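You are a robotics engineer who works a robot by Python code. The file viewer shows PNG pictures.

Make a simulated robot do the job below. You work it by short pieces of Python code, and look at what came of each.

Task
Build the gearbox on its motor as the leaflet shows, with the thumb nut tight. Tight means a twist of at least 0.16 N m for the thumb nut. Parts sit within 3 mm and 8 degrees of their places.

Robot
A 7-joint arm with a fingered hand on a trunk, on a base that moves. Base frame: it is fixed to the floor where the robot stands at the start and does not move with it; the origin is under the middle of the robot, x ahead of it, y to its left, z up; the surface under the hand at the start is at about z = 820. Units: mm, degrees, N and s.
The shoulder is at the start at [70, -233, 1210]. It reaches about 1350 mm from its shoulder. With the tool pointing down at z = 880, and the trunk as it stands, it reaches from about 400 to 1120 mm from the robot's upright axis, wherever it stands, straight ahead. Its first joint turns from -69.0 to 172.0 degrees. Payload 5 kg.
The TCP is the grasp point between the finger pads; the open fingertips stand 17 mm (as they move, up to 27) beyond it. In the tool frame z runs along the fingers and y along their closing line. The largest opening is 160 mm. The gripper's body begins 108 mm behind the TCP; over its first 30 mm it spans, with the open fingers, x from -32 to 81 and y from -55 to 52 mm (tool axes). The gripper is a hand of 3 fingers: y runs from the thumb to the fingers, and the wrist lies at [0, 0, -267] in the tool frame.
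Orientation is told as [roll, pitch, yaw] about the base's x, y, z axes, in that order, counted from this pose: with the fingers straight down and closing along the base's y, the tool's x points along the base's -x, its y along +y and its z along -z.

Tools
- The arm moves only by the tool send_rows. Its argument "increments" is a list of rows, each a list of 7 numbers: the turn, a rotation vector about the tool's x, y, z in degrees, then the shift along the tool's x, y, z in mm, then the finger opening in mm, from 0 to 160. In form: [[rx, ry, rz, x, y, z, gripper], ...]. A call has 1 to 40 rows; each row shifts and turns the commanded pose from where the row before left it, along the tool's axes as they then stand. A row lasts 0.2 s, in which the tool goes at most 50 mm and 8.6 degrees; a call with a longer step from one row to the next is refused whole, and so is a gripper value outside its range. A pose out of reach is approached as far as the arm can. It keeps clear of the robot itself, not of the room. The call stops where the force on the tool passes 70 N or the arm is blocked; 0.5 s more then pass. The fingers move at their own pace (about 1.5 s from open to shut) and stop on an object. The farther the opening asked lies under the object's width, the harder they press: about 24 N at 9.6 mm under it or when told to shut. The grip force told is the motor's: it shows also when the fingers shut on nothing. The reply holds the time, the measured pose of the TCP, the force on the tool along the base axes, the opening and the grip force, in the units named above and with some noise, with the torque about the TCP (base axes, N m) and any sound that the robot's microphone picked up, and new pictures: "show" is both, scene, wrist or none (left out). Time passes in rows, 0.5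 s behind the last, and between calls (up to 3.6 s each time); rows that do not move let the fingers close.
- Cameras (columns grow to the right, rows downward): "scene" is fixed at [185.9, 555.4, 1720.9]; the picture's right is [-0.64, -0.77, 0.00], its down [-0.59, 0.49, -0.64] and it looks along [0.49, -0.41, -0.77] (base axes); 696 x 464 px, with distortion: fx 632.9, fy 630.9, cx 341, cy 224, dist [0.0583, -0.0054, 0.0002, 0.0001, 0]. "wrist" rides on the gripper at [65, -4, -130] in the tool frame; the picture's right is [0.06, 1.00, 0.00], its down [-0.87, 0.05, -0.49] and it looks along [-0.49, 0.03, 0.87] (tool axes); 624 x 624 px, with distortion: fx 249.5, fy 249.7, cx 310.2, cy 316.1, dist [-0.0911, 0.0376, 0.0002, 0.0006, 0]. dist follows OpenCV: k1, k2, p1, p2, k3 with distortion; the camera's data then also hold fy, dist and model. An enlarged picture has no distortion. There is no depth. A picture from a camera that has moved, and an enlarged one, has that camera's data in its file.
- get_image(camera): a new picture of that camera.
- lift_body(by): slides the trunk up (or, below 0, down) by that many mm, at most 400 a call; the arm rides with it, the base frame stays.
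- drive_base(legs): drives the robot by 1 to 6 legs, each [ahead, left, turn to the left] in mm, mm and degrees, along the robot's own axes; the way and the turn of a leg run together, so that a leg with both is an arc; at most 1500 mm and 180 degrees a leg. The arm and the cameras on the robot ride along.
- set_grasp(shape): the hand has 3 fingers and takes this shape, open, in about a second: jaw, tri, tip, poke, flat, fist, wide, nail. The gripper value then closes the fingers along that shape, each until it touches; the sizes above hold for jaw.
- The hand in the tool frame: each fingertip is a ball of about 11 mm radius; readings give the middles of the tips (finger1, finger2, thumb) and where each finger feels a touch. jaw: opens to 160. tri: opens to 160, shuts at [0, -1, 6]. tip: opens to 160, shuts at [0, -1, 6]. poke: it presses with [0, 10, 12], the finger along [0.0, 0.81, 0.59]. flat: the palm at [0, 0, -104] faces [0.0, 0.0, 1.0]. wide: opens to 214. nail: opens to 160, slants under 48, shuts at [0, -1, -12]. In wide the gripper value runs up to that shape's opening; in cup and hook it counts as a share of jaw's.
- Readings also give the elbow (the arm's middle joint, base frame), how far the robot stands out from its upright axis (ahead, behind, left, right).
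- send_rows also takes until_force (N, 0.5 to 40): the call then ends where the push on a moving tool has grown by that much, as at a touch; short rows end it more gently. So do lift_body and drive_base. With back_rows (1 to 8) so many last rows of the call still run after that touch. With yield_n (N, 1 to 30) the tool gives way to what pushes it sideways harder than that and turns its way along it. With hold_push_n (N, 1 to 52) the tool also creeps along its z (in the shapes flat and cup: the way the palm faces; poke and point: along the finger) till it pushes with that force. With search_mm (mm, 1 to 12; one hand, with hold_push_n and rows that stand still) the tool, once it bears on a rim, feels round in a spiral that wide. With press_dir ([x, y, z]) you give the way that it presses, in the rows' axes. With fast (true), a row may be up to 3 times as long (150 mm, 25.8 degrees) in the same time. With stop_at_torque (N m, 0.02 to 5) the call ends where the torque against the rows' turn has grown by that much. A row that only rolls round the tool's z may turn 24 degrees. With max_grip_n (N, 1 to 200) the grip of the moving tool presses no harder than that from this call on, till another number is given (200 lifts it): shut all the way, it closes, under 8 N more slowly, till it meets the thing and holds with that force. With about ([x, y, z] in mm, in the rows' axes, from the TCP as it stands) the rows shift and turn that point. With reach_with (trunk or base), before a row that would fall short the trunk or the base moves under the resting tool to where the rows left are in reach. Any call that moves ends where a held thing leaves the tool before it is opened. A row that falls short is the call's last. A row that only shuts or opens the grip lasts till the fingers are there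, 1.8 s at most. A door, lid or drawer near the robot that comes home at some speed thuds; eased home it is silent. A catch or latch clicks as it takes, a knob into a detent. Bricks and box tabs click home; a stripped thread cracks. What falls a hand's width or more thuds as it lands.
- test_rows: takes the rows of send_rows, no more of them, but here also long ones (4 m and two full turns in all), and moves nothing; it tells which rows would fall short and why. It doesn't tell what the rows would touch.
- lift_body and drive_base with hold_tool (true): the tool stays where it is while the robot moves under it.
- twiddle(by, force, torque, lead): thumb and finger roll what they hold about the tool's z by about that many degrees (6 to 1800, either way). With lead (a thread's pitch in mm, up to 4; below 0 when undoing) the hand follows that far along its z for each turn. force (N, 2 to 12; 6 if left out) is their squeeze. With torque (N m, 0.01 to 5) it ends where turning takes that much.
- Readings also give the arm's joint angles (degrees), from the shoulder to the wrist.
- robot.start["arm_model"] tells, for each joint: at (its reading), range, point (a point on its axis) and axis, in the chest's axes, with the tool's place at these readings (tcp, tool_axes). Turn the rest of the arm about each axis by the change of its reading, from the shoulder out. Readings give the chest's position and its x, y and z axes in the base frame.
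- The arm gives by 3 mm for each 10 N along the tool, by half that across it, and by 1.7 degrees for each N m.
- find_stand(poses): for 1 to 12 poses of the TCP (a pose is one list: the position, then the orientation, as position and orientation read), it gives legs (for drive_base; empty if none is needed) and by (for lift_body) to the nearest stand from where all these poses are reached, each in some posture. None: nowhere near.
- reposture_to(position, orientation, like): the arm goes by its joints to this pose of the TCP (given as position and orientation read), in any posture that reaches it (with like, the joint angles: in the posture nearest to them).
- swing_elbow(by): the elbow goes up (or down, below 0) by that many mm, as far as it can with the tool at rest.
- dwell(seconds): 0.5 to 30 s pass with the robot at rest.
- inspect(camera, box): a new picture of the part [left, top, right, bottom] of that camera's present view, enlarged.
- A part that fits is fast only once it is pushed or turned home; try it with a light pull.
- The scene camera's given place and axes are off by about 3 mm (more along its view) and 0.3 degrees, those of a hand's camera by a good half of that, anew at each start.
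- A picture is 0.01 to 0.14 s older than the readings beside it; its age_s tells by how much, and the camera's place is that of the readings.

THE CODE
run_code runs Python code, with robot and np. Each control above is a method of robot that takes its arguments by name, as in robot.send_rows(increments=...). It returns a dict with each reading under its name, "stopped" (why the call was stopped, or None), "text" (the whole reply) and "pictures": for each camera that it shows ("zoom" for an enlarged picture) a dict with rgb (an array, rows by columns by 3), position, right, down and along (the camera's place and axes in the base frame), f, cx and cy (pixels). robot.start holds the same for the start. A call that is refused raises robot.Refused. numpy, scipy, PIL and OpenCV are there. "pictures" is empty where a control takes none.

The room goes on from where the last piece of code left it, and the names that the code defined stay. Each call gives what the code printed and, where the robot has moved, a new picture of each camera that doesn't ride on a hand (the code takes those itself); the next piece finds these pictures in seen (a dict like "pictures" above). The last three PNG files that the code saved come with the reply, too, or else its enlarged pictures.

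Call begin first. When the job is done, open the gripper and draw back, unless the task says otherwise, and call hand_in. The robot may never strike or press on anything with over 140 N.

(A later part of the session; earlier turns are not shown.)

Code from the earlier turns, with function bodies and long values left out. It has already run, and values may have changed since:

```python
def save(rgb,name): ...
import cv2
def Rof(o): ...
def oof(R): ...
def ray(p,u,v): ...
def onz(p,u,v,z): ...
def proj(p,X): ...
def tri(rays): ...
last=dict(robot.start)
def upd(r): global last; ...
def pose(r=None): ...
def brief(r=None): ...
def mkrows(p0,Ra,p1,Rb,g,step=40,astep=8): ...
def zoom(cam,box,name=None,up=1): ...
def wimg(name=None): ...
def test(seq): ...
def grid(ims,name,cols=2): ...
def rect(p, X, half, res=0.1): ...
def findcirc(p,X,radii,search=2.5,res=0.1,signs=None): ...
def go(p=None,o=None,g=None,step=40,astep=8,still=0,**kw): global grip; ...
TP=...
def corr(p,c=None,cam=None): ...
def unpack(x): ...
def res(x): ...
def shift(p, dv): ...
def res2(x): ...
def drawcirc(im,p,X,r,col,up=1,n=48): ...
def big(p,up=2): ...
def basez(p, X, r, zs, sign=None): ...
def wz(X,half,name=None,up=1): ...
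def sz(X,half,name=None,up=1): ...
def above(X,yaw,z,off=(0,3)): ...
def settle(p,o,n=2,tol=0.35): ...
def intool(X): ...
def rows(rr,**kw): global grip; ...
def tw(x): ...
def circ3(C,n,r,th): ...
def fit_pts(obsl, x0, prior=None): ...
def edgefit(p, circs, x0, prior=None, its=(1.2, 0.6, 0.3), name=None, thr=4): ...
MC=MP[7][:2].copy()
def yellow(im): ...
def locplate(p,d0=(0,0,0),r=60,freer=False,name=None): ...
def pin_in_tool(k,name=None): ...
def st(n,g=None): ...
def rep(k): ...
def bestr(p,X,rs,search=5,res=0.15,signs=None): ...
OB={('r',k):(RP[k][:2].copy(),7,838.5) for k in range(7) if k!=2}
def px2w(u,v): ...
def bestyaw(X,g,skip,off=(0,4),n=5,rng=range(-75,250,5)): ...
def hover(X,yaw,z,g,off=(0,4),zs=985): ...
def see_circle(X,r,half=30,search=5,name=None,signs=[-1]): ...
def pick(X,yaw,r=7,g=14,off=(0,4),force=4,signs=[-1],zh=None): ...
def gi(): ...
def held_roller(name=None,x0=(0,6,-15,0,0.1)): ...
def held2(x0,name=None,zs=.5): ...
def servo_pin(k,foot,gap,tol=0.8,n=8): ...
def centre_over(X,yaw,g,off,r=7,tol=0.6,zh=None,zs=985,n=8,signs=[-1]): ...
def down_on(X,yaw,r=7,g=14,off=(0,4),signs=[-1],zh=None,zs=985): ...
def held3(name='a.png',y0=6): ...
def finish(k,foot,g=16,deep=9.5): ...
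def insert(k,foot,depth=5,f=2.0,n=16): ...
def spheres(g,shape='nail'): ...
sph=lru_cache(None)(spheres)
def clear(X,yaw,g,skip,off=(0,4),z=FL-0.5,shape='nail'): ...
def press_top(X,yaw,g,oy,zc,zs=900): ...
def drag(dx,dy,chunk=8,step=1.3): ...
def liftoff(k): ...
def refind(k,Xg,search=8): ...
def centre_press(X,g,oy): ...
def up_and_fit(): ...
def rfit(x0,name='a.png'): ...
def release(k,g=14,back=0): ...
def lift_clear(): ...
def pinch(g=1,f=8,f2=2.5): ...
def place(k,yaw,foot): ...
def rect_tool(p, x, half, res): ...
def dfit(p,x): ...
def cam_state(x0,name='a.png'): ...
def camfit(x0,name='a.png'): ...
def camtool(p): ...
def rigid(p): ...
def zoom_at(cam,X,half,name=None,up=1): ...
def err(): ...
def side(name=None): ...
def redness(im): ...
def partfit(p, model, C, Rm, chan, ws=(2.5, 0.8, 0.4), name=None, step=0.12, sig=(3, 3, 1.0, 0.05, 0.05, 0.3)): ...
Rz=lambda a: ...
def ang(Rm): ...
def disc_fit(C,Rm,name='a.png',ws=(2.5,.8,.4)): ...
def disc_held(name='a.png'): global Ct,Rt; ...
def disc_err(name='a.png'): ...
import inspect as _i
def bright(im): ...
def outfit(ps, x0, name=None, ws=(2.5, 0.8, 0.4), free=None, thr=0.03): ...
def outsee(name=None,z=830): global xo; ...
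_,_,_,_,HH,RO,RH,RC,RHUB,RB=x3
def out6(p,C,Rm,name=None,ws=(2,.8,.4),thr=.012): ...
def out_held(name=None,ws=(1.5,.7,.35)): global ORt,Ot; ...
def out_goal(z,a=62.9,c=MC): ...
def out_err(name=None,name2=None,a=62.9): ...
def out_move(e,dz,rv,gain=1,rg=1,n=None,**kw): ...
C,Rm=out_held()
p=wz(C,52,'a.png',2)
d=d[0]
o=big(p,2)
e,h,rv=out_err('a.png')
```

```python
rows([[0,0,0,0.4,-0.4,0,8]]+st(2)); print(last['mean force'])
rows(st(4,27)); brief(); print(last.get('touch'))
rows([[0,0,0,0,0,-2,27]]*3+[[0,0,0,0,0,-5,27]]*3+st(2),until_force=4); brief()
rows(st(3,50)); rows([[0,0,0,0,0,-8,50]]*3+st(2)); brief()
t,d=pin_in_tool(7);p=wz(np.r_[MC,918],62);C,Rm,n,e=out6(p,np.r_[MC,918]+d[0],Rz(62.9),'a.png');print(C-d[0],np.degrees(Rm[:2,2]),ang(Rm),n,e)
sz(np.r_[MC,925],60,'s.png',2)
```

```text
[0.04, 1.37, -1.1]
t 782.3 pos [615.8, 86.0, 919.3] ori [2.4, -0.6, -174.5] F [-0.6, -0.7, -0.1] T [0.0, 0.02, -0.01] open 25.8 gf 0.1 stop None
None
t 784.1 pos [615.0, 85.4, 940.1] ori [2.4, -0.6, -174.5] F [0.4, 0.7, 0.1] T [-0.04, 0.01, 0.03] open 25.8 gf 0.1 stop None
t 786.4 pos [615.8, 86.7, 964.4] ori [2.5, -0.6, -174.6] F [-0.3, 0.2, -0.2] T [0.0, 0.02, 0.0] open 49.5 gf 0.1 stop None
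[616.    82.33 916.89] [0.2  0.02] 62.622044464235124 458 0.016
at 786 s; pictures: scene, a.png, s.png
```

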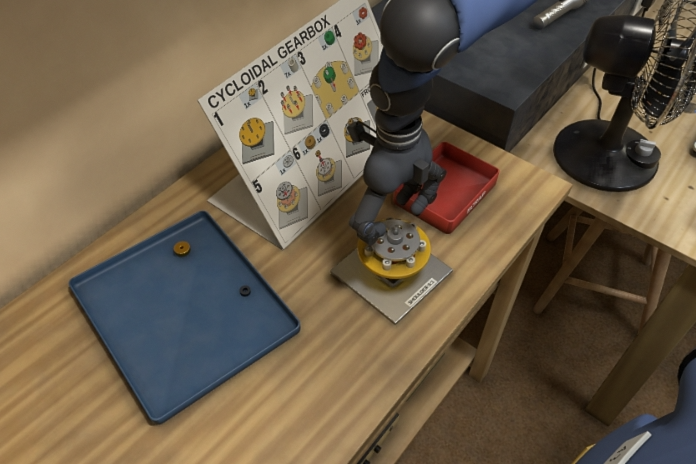

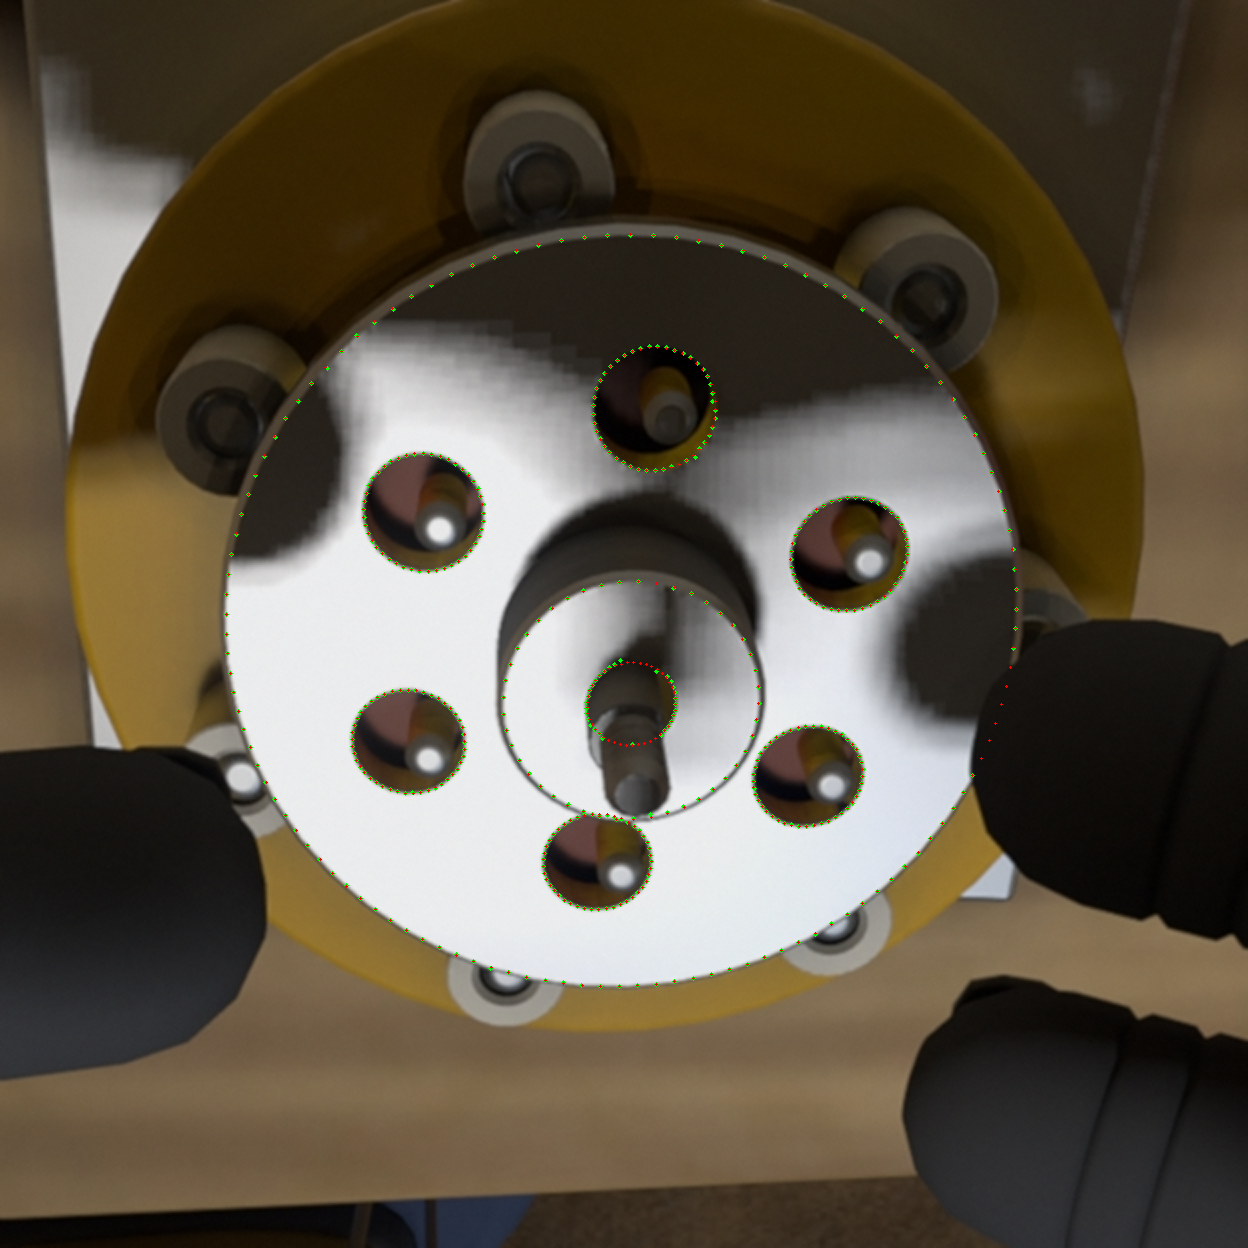

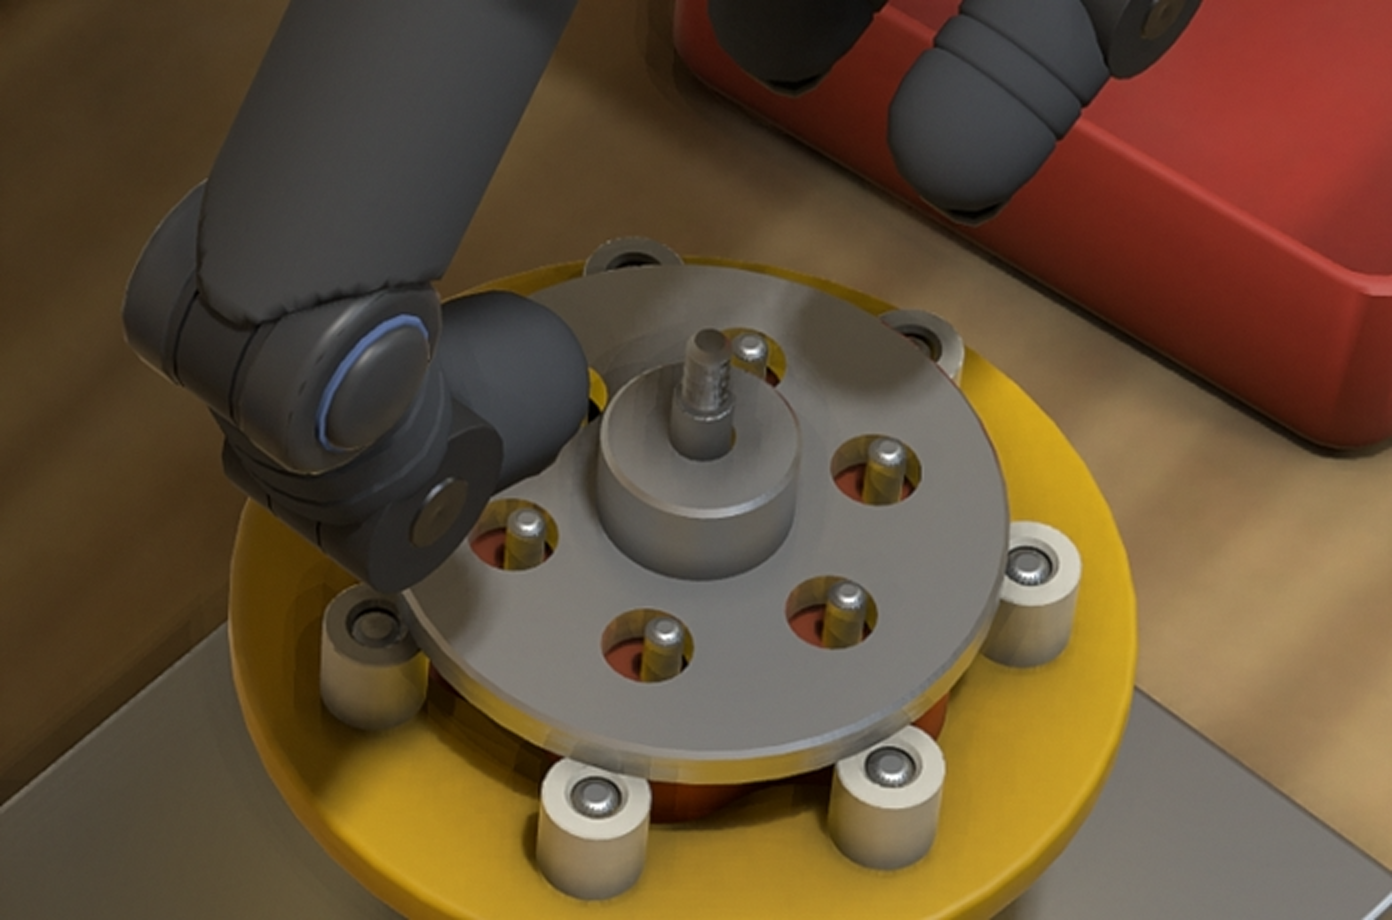

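```python
import types
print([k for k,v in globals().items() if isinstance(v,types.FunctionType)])
OB.pop('hub',None)
print(bestyaw(TP['sp'][:2],22,'sp',(-0.5,3),n=12))
for y in (65,125,185,245): print(y,clear(TP['sp'][:2],y,22,'sp',(-0.5,3)))
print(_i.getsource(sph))
```

```text
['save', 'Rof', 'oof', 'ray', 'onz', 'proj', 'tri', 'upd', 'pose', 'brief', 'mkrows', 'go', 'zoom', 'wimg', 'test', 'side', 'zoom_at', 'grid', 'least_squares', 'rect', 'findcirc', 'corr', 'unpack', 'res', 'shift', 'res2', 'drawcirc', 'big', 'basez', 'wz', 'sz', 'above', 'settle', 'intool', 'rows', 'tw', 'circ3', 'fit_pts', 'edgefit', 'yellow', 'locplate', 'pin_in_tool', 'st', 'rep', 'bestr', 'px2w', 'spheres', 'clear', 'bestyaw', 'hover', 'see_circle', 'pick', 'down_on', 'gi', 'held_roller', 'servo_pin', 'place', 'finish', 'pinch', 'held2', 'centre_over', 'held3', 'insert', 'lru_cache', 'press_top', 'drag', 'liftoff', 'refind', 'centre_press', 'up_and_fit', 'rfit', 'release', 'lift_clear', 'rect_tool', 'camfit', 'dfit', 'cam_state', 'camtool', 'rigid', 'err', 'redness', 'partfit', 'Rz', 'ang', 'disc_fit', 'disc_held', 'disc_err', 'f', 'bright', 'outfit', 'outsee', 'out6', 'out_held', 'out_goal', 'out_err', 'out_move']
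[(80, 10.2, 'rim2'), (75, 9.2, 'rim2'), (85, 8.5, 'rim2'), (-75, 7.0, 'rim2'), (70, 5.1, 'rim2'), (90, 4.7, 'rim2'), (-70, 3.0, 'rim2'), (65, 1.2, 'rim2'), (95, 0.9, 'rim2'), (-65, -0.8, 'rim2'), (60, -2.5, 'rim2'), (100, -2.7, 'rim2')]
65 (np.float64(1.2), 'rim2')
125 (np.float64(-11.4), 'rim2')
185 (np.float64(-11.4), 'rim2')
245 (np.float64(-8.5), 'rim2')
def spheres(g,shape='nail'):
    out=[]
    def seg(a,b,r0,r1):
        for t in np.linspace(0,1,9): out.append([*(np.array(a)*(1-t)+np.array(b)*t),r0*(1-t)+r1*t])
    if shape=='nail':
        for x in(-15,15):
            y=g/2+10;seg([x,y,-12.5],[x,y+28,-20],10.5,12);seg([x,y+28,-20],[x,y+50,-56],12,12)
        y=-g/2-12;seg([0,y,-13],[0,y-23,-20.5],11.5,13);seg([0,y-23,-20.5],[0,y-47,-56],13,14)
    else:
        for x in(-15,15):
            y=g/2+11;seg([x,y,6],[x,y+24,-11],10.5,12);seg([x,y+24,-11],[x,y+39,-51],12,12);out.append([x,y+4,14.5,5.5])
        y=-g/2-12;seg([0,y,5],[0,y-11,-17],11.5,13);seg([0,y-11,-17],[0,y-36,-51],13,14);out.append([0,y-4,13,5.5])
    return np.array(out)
at 786 s; pictures: none, as the robot has not moved
```

```python
P,R=pose(); go([P[0],P[1],990],[0,0,185],g=24,step=12,still=1)
XS=np.r_[TP['sp'][:2],831.8]
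go(above(XS,80,990,(-0.5,3)),[0,0,80],g=24,step=16,astep=6,still=1)
go(above(XS,80,860,(-0.5,3)),[0,0,80],g=24,step=16,still=3); brief()
p=wz(XS,22,'a.png',2); sz(XS,25,'s.png')
```

```text
t 794.5 pos [747.2, 299.7, 862.6] ori [0.0, -0.3, 79.9] F [-1.1, -0.6, -0.1] T [-0.03, -0.02, -0.02] open 23.7 gf 0.0 stop None
at 795 s; pictures: scene, a.png, s.png
```

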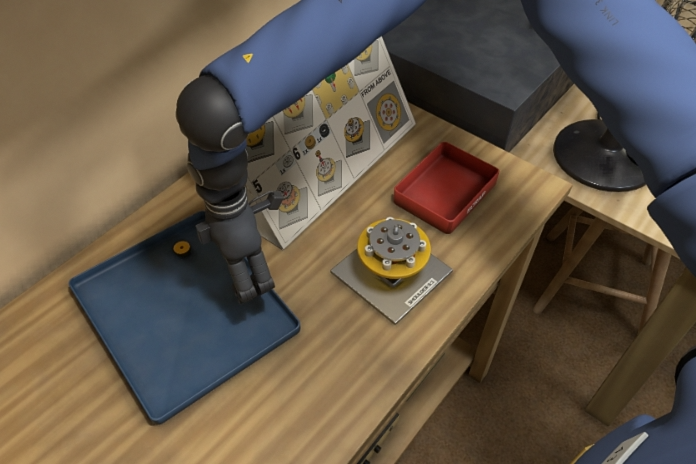

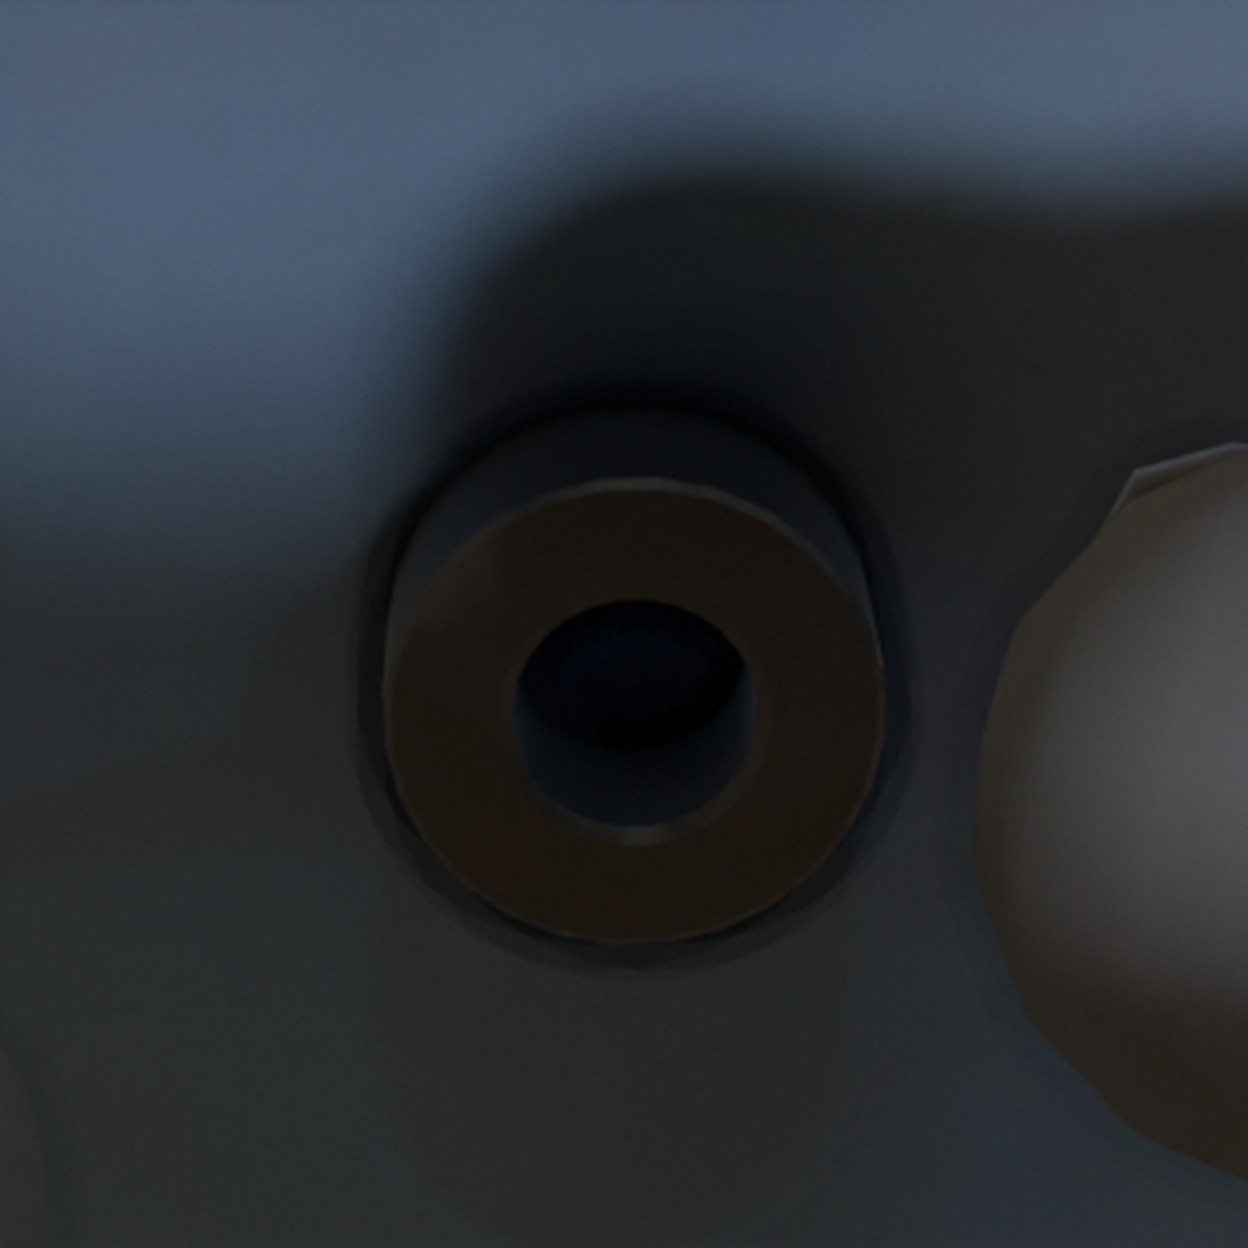

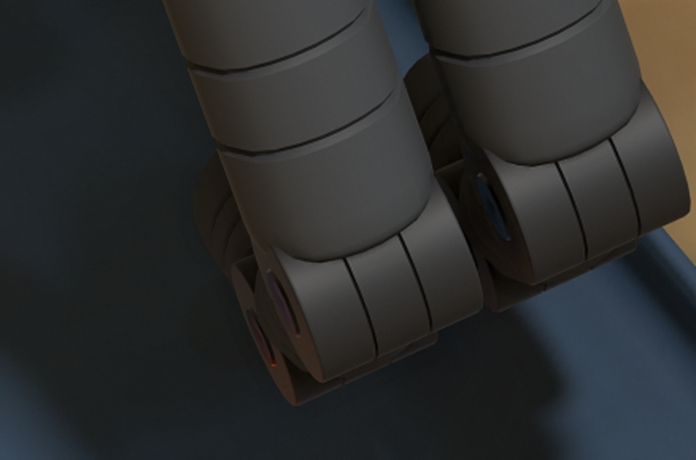

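```python
def boost(p):
    q=dict(p);a=np.asarray(p['rgb']).astype(float);q['rgb']=np.clip(np.sqrt(a/255)*420,0,255).astype(np.uint8);return q
p=wz(XS,22);pb=boost(p)
c=onz(p,317,357,831.8);print(c)
Xc,sc=findcirc(pb,c,[8.8,4.4],search=2,res=.1);print(Xc,sc,intool(Xc))
im=rect(pb,Xc,12,.02);o=im.copy();n=im.shape[0]//2
for r_ in (4,4.5,5,8.5,9): cv2.circle(o,(n,n),int(r_/.02),(255,0,0),1)
save(o,'a.png')
Xb,sb=findcirc(pb,Xc-[0,0,8],[9],search=2,res=.1);print(Xb,sb)
```

```text
[742.87 302.05 831.8 ]
[742.87 301.95 831.8 ] 4.202373246351878 [-1.29  4.66 30.81]
[742.87 302.45 823.8 ] 3.2246779480742083
at 795 s; pictures: a.png
```

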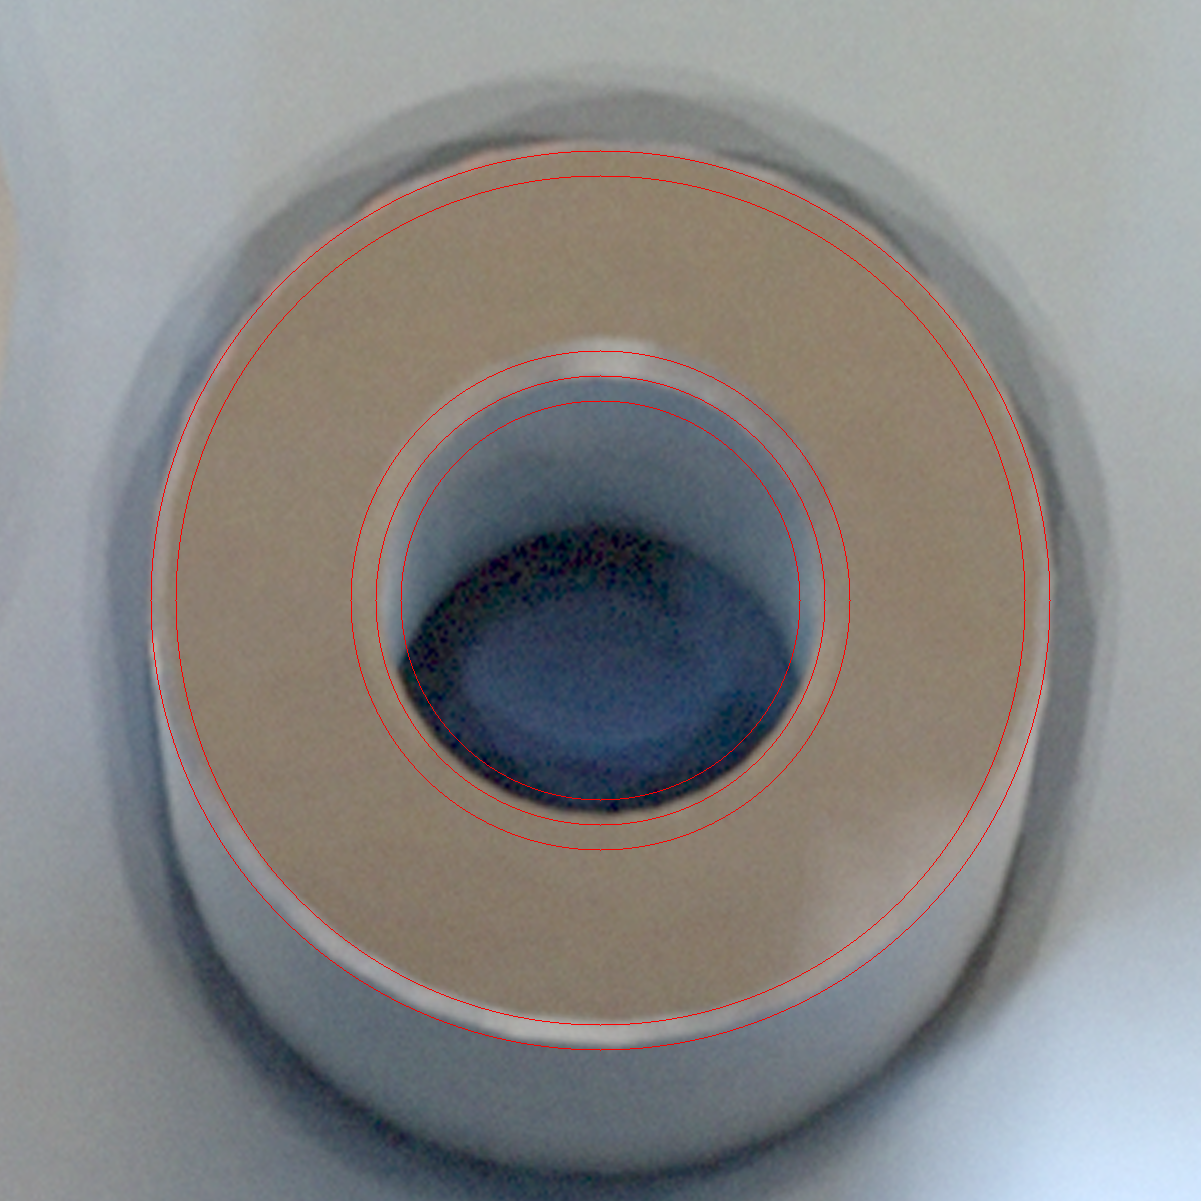

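```python
XS=Xc+[0,.2,0]
def sp_see(name=None):
    global XS
    p=boost(wz(XS,22));Xc,sc=findcirc(p,XS,[8.9,4.4],search=4,res=.1);XS=Xc;t=intool(Xc);print(' spacer',Xc,round(sc,1),'tool',t)
    if name:
        o=big(p,2);drawcirc(o,p,Xc,8.9,(255,0,0),2,40);save(o,name)
    return t
off=np.array([-.6,3.4]);e=intool(XS)[:2]-off
rows([[0,0,0,e[0]/5,e[1]/5,4,20]]*5+st(2)); brief(); t=sp_see(); e=(t[:2]-off)*.6
rows([[0,0,0,e[0]/4,e[1]/4,3,20]]*4+st(1),until_force=3); brief(); t=sp_see(); e=(t[:2]-off)*.5
rows([[0,0,0,e[0]/2,e[1]/2,1,20]]*2+[[0,0,0,0,0,1,20]]*8,until_force=2.2); brief(); gi(); t=sp_see('a.png')
```

```text
t 796.3 pos [743.0, 301.3, 842.6] ori [0.0, -0.3, 79.9] F [-0.2, 0.0, -0.9] T [0.0, 0.0, -0.04] open 22.9 gf 0.0 stop None
 spacer [741.57 302.55 831.8 ] 4.2 tool [-0.92  1.63 10.8 ]
t 797.7 pos [746.0, 299.8, 829.6] ori [0.0, -0.2, 79.9] F [-0.5, -0.4, -0.3] T [-0.01, 0.01, -0.02] open 22.8 gf 0.0 stop None
 spacer [742.17 301.15 831.8 ] 4.6 tool [-0.66  4.01 -2.2 ]
t 800.1 pos [744.7, 299.3, 822.6] ori [0.0, -0.3, 79.9] F [-0.7, 0.7, 0.8] T [0.0, -0.06, 0.02] open 20.0 gf 0.0 stop stopped in row 9: the force on the tool changed by as much as was asked; the commanded pose now lies on the row's line, as far along as the tool got
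 open 20.0 gf 0.0 tips [[14.9, 19.9, -12.1], [-14.6, 19.6, -12.9], [-0.4, -22.8, -13.5]] touch [None, [-12.8, 18.3, -0.5], [-0.2, -22.3, -0.2]] F None
 spacer [741.27 300.75 831.8 ] 4.6 tool [-0.87  3.63 -9.2 ]
at 800 s; pictures: scene, a.png
```

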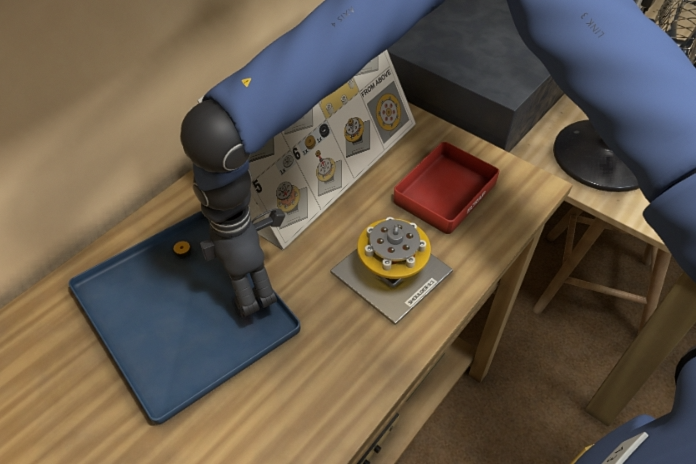

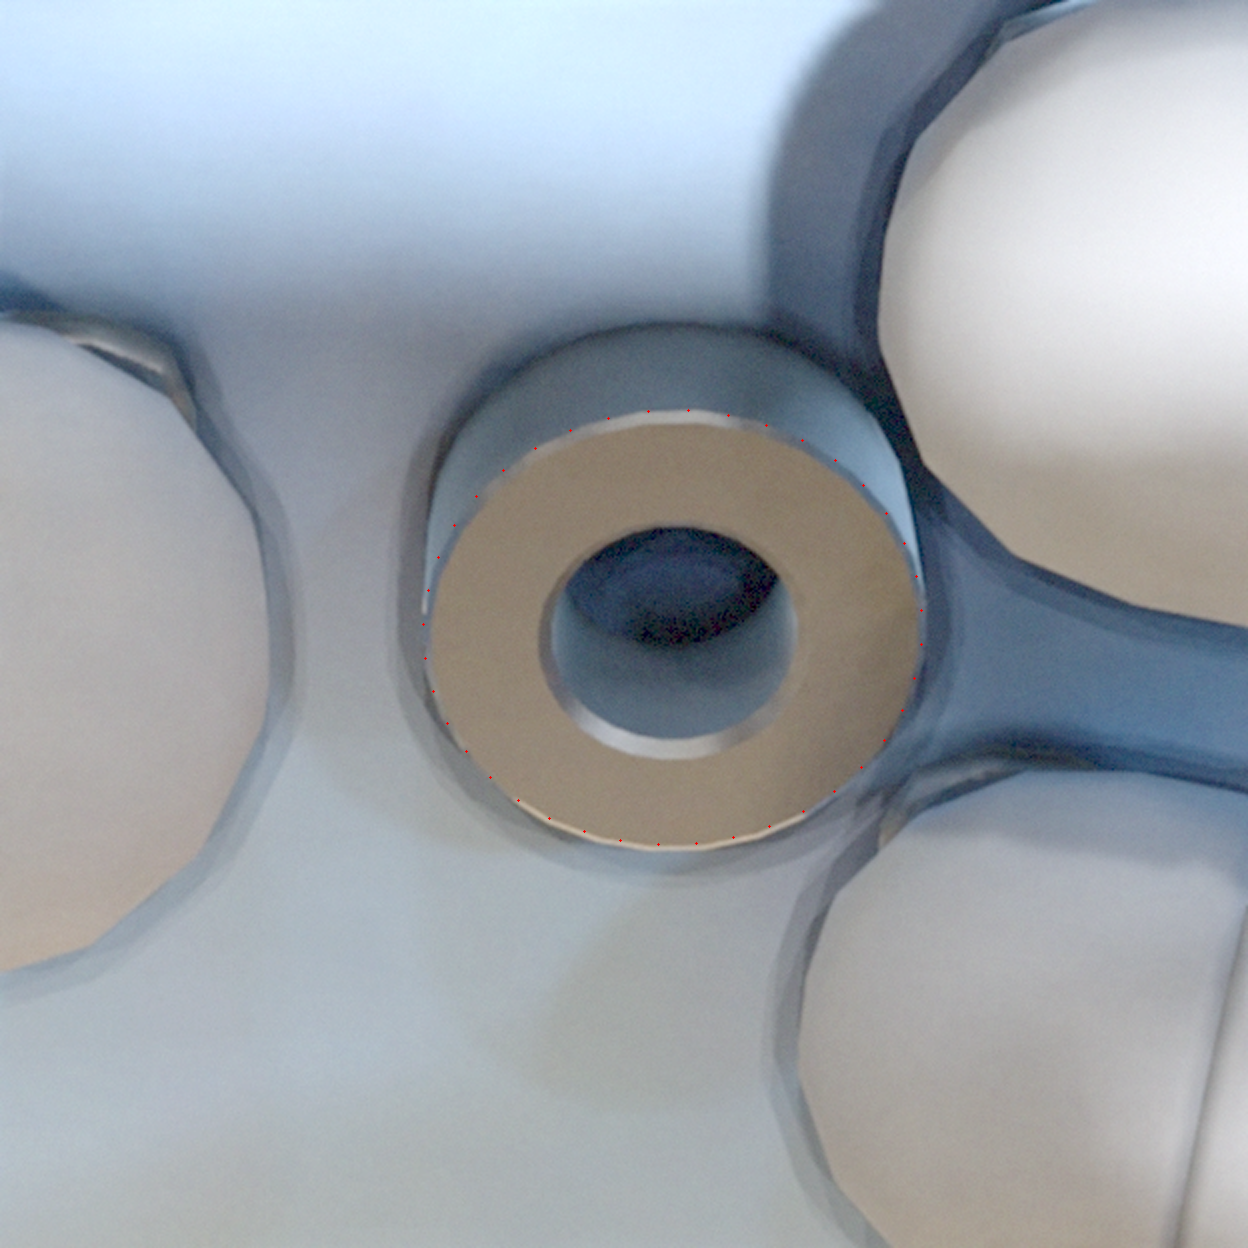

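```python
rows(st(6,0),max_grip_n=4);gi()
rows(st(6,0),max_grip_n=3);gi()
ims=[boost(wz(tw([0,4,-8]),22))['rgb']]
rows([[0,0,0,0,0,-2,0]]*5+st(4));gi();ims.append(boost(wz(tw([0,4,-8]),22))['rgb']);grid(ims,'b.png');brief()
```

```text
open 4.6 gf 2.9 tips [[14.7, 9.8, -11.8], [-14.8, 12.2, -12.1], [0.1, -15.6, -12.8]] touch [[7.8, 6.4, -9.2], [-8.7, 6.9, -9.1], [-1.2, -5.6, -9.4]] F [-0.27, 0.08, 1.53]
 open 4.6 gf 3.3 tips [[15.0, 12.2, -12.2], [-14.8, 12.2, -12.1], [0.1, -15.6, -12.8]] touch [[6.9, 5.1, -9.0], [-9.6, 6.7, -8.7], [-1.3, -6.4, -9.2]] F [0.16, 0.0, 1.33]
 open 4.1 gf 3.1 tips [[15.0, 12.2, -12.2], [-14.8, 12.2, -12.1], [0.1, -15.6, -12.8]] touch [[7.4, 7.3, -9.3], [-7.9, 6.9, -8.9], [-1.9, -5.3, -9.0]] F [-0.03, 0.03, -0.11]
t 804.7 pos [743.8, 300.9, 832.8] ori [0.0, -0.3, 79.9] F [-0.3, -0.5, 1.0] T [-0.03, -0.01, -0.05] open 4.1 gf 3.1 stop None
at 805 s; pictures: scene, b.png
```

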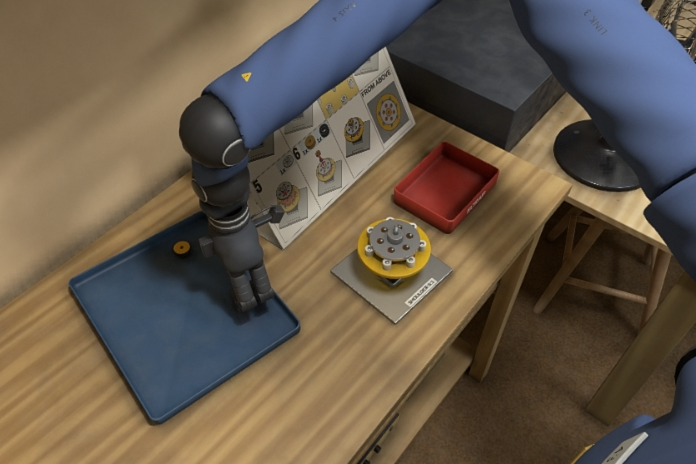

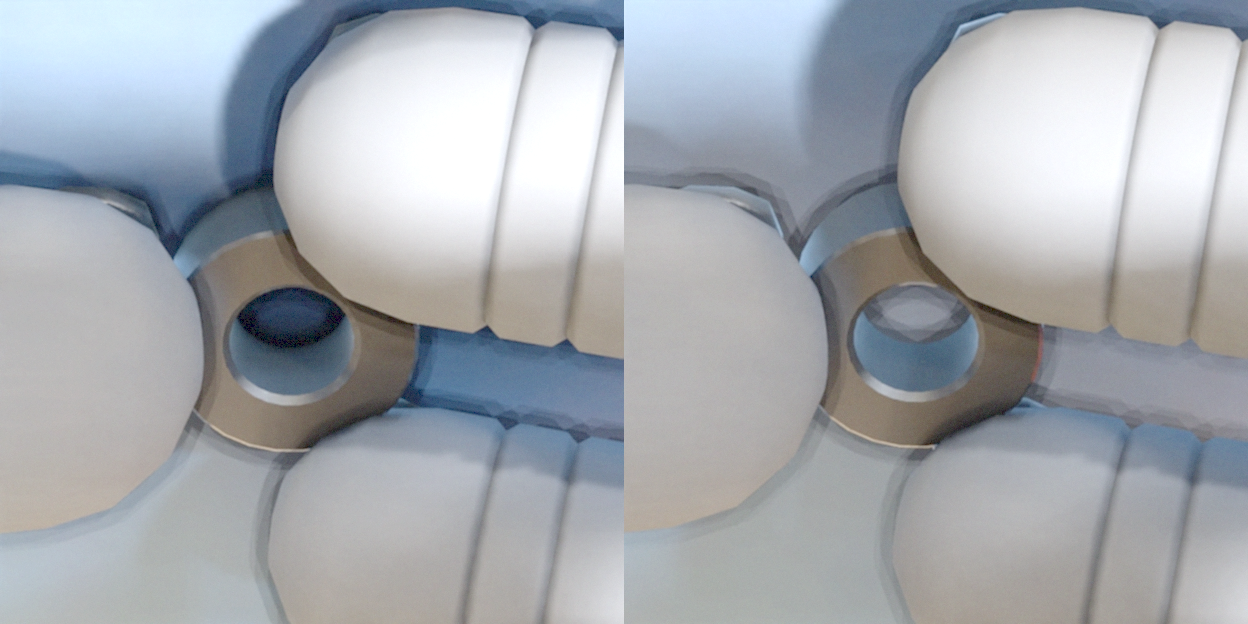

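```python
SC=[(5.0,0,0,100,260),(4.35,.65,0,0,360),(4.35,7.35,0,125,235),(9,.4,0,150,200),(9,7.6,0,-50,-15)]
St=np.array([-1.3,2.8,-8.9,0,0])
def sp_held(name=None,its=(.8,.4,.25)):
    global St
    p=boost(wz(tw(St[:3]),16));z0=St[2]
    St,e=edgefit(p,SC,St,prior=lambda x:np.array([(x[2]+9)/.5,x[3]/.04,x[4]/.1]),its=its,name=name,thr=2);foot=St[:3]-8*np.array([St[3],St[4],-1])
    print(' spacer top',St,round(e,3),'foot',foot);return foot
sp_held();rows(st(10));gi();sp_held('a.png')
```

```text
spacer top [ -0.08   2.49 -10.49  -0.04   0.03] 0.089 foot [ 0.26  2.23 -2.49]
 open 4.1 gf 3.0 tips [[15.0, 12.2, -12.2], [-14.8, 12.2, -12.1], [0.1, -15.6, -12.8]] touch [[7.1, 7.3, -8.8], [-8.2, 6.9, -9.6], [-0.6, -6.4, -8.3]] F [0.1, 0.05, 0.04]
 spacer top [-0.73  1.91 -9.44 -0.04 -0.05] 0.058 foot [-0.38  2.29 -1.44]
at 807 s; pictures: scene, a.png
```

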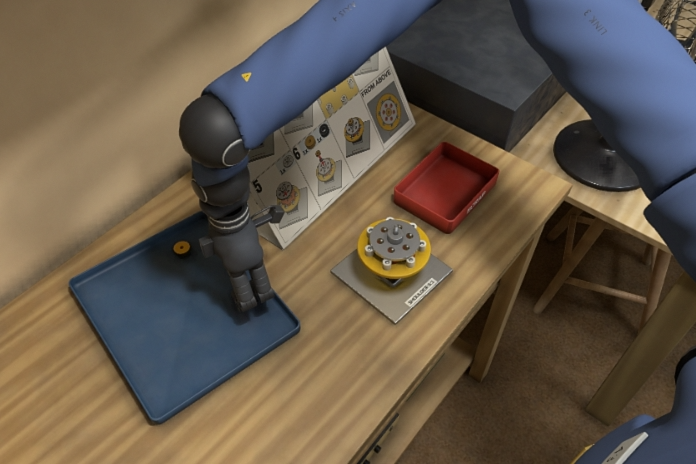

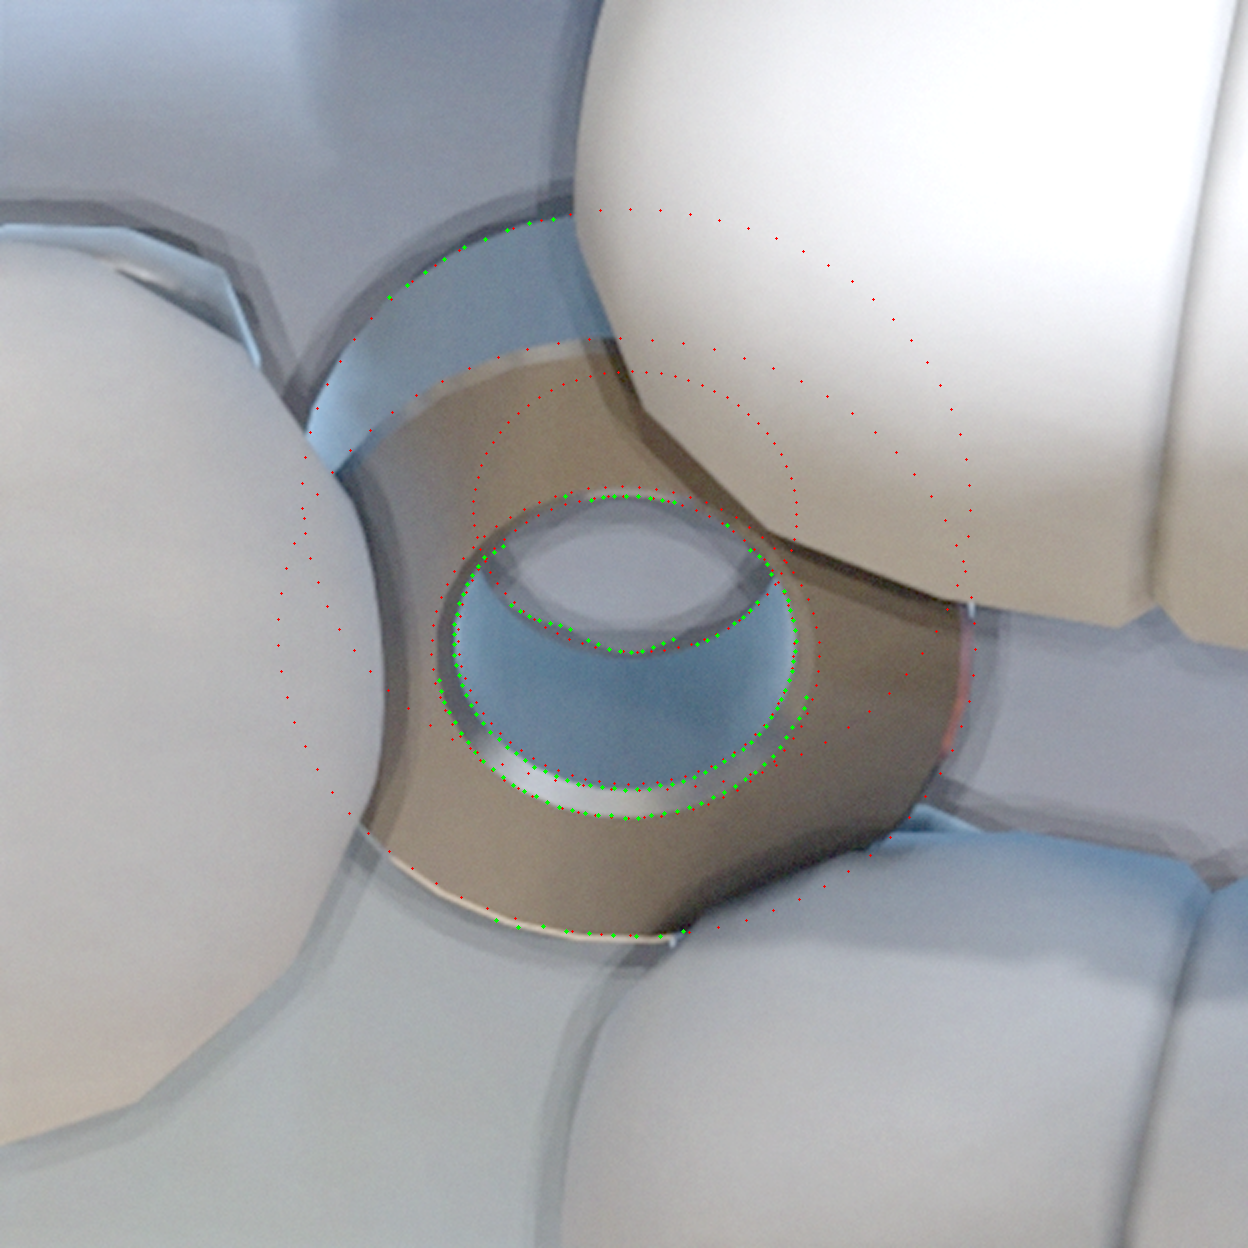

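```python
rows([[0,0,0,0,0,-8,0]]*3+st(1))
P,R=pose(); go([P[0],P[1],985],None,step=14,still=1); gi()
go(above(MC,185,985,(-0.6,2.2)),[0,0,185],step=12,astep=5,still=3); brief(); gi()
foot=sp_held()
def sp_err(name=None):
    foot=sp_held(name,its=(.5,.3,.2));t,d=pin_in_tool(7);e=t-foot+[.25,0,0];print('  e',e,'F',last.get('mean force') or last['contact_force'],d);return e
e=sp_err()
n=6;rows([[0,0,0,e[0]/n,e[1]/n,(e[2]-8)/n,0]]*n+st(3)); brief()
e=sp_err('a.png'); sz(np.r_[MC,945],40,'s.png')
```

```text
open 3.5 gf 2.7 tips [[15.4, 10.3, -11.9], [-14.8, 12.2, -12.1], [0.1, -15.6, -12.8]] touch [[7.3, 5.0, -9.4], [-8.5, 6.0, -8.5], [-2.0, -6.9, -8.4]] F None
t 815.5 pos [617.0, 84.4, 985.1] ori [0.2, 0.3, -175.0] F [-0.5, -0.2, -0.1] T [-0.02, 0.0, 0.03] open 3.5 gf 3.2 stop None
 open 3.5 gf 3.2 tips [[15.4, 10.3, -11.9], [-14.8, 12.2, -12.1], [0.1, -15.6, -12.8]] touch [[6.4, 5.9, -8.7], [-8.0, 5.9, -8.9], [-2.0, -6.5, -7.6]] F [0.02, -0.2, -0.06]
 spacer top [-0.58  1.67 -8.96  0.01 -0.04] 0.063 foot [-0.66  1.99 -0.96]
 spacer top [-0.62  1.68 -8.89  0.01 -0.04] 0.055 foot [-0.69  2.   -0.89]
  e [-0.81 -2.66 35.37] F [0.02, -0.2, -0.06] (array([-0.44,  2.  , -1.37]), 119, 0.084)
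t 817.4 pos [616.0, 87.1, 957.0] ori [0.2, 0.2, -175.0] F [0.1, -0.4, -0.5] T [0.0, 0.0, 0.02] open 3.5 gf 3.3 stop None
 spacer top [-0.79  1.76 -8.56  0.01 -0.04] 0.056 foot [-0.83  2.1  -0.56]
  e [0.29 0.12 6.2 ] F [-0.13, -0.1, -0.04] (array([-0.39,  2.  , -0.61]), 108, 0.061)
at 817 s; pictures: scene, a.png, s.png
```

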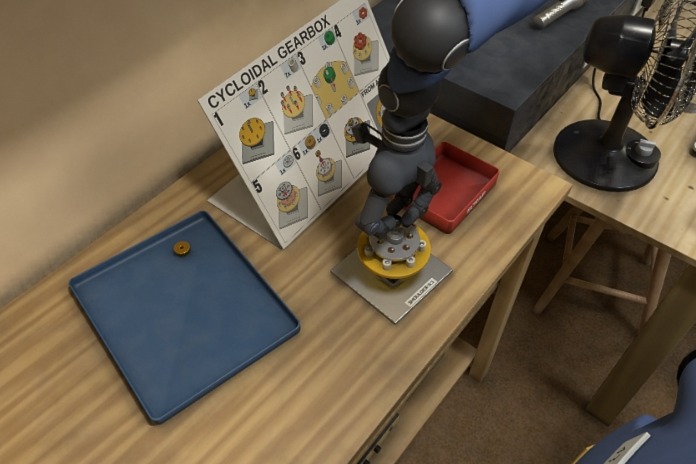

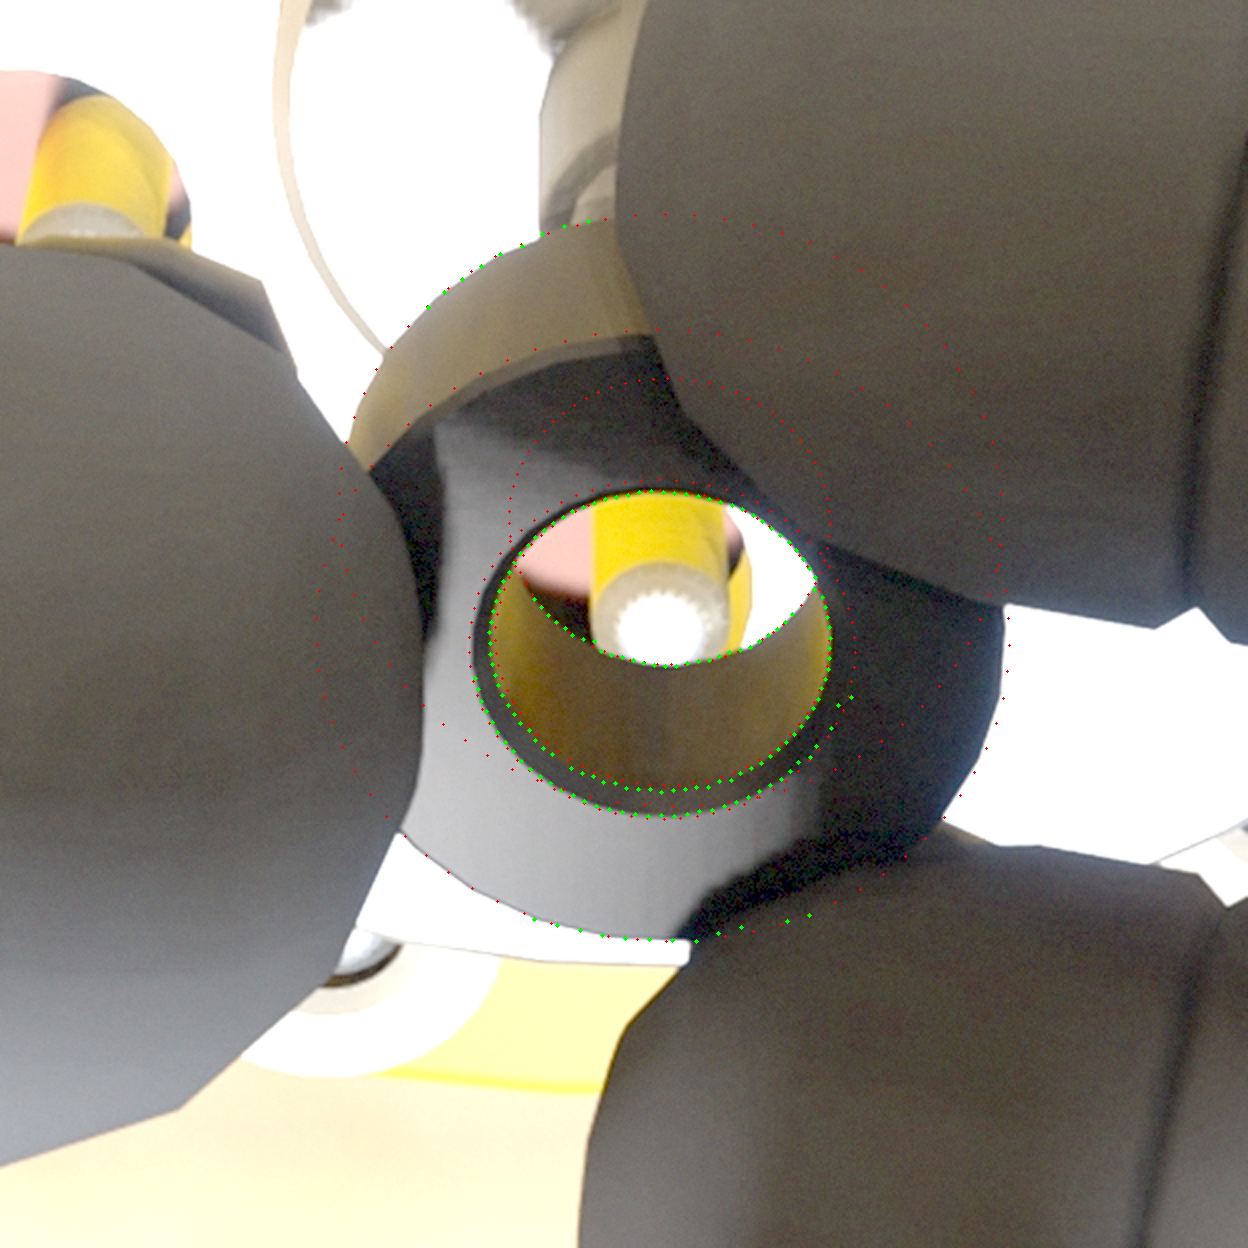

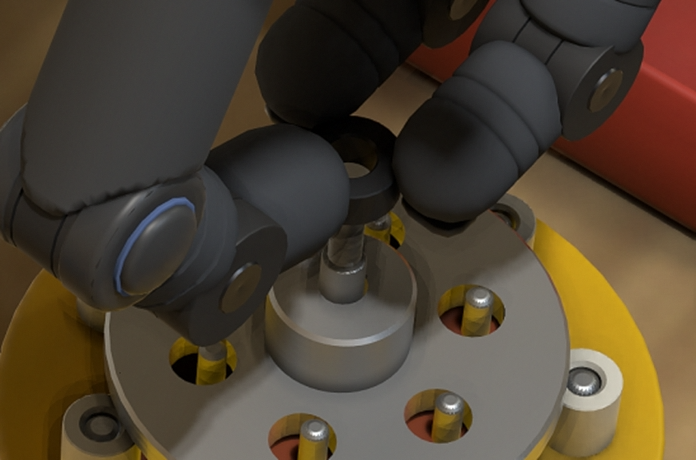

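```python
n=8;rows([[0,0,0,0,0,14/n,0]]*n+st(2),until_force=2.2); brief()
e=sp_err('a.png')
if not last['stopped']:
    n=9;rows([[0,0,0,e[0]*.4/3,e[1]*.4/3,1,0]]*3+[[0,0,0,0,0,1.2,0]]*6+st(2),until_force=2.2); brief()
    e=sp_err('a.png')
sz(np.r_[MC,940],40,'s.png')
```

```text
t 819.9 pos [616.1, 86.6, 943.5] ori [0.2, 0.2, -175.0] F [0.0, -0.4, -0.1] T [0.0, 0.02, -0.02] open 0.0 gf 3.1 stop stopped in row 10: the held thing left the tool; the commanded pose is now the measured one
 spacer top [-1.01  1.78 -8.97 -0.09 -0.01] 0.087 foot [-0.26  1.85 -0.97]
  e [ 0.22 -0.23 -7.2 ] F [0.36, -0.03, 0.0] (array([ 0.1 ,  2.17, -0.3 ]), 94, 0.093)
at 820 s; pictures: scene, a.png, s.png
```

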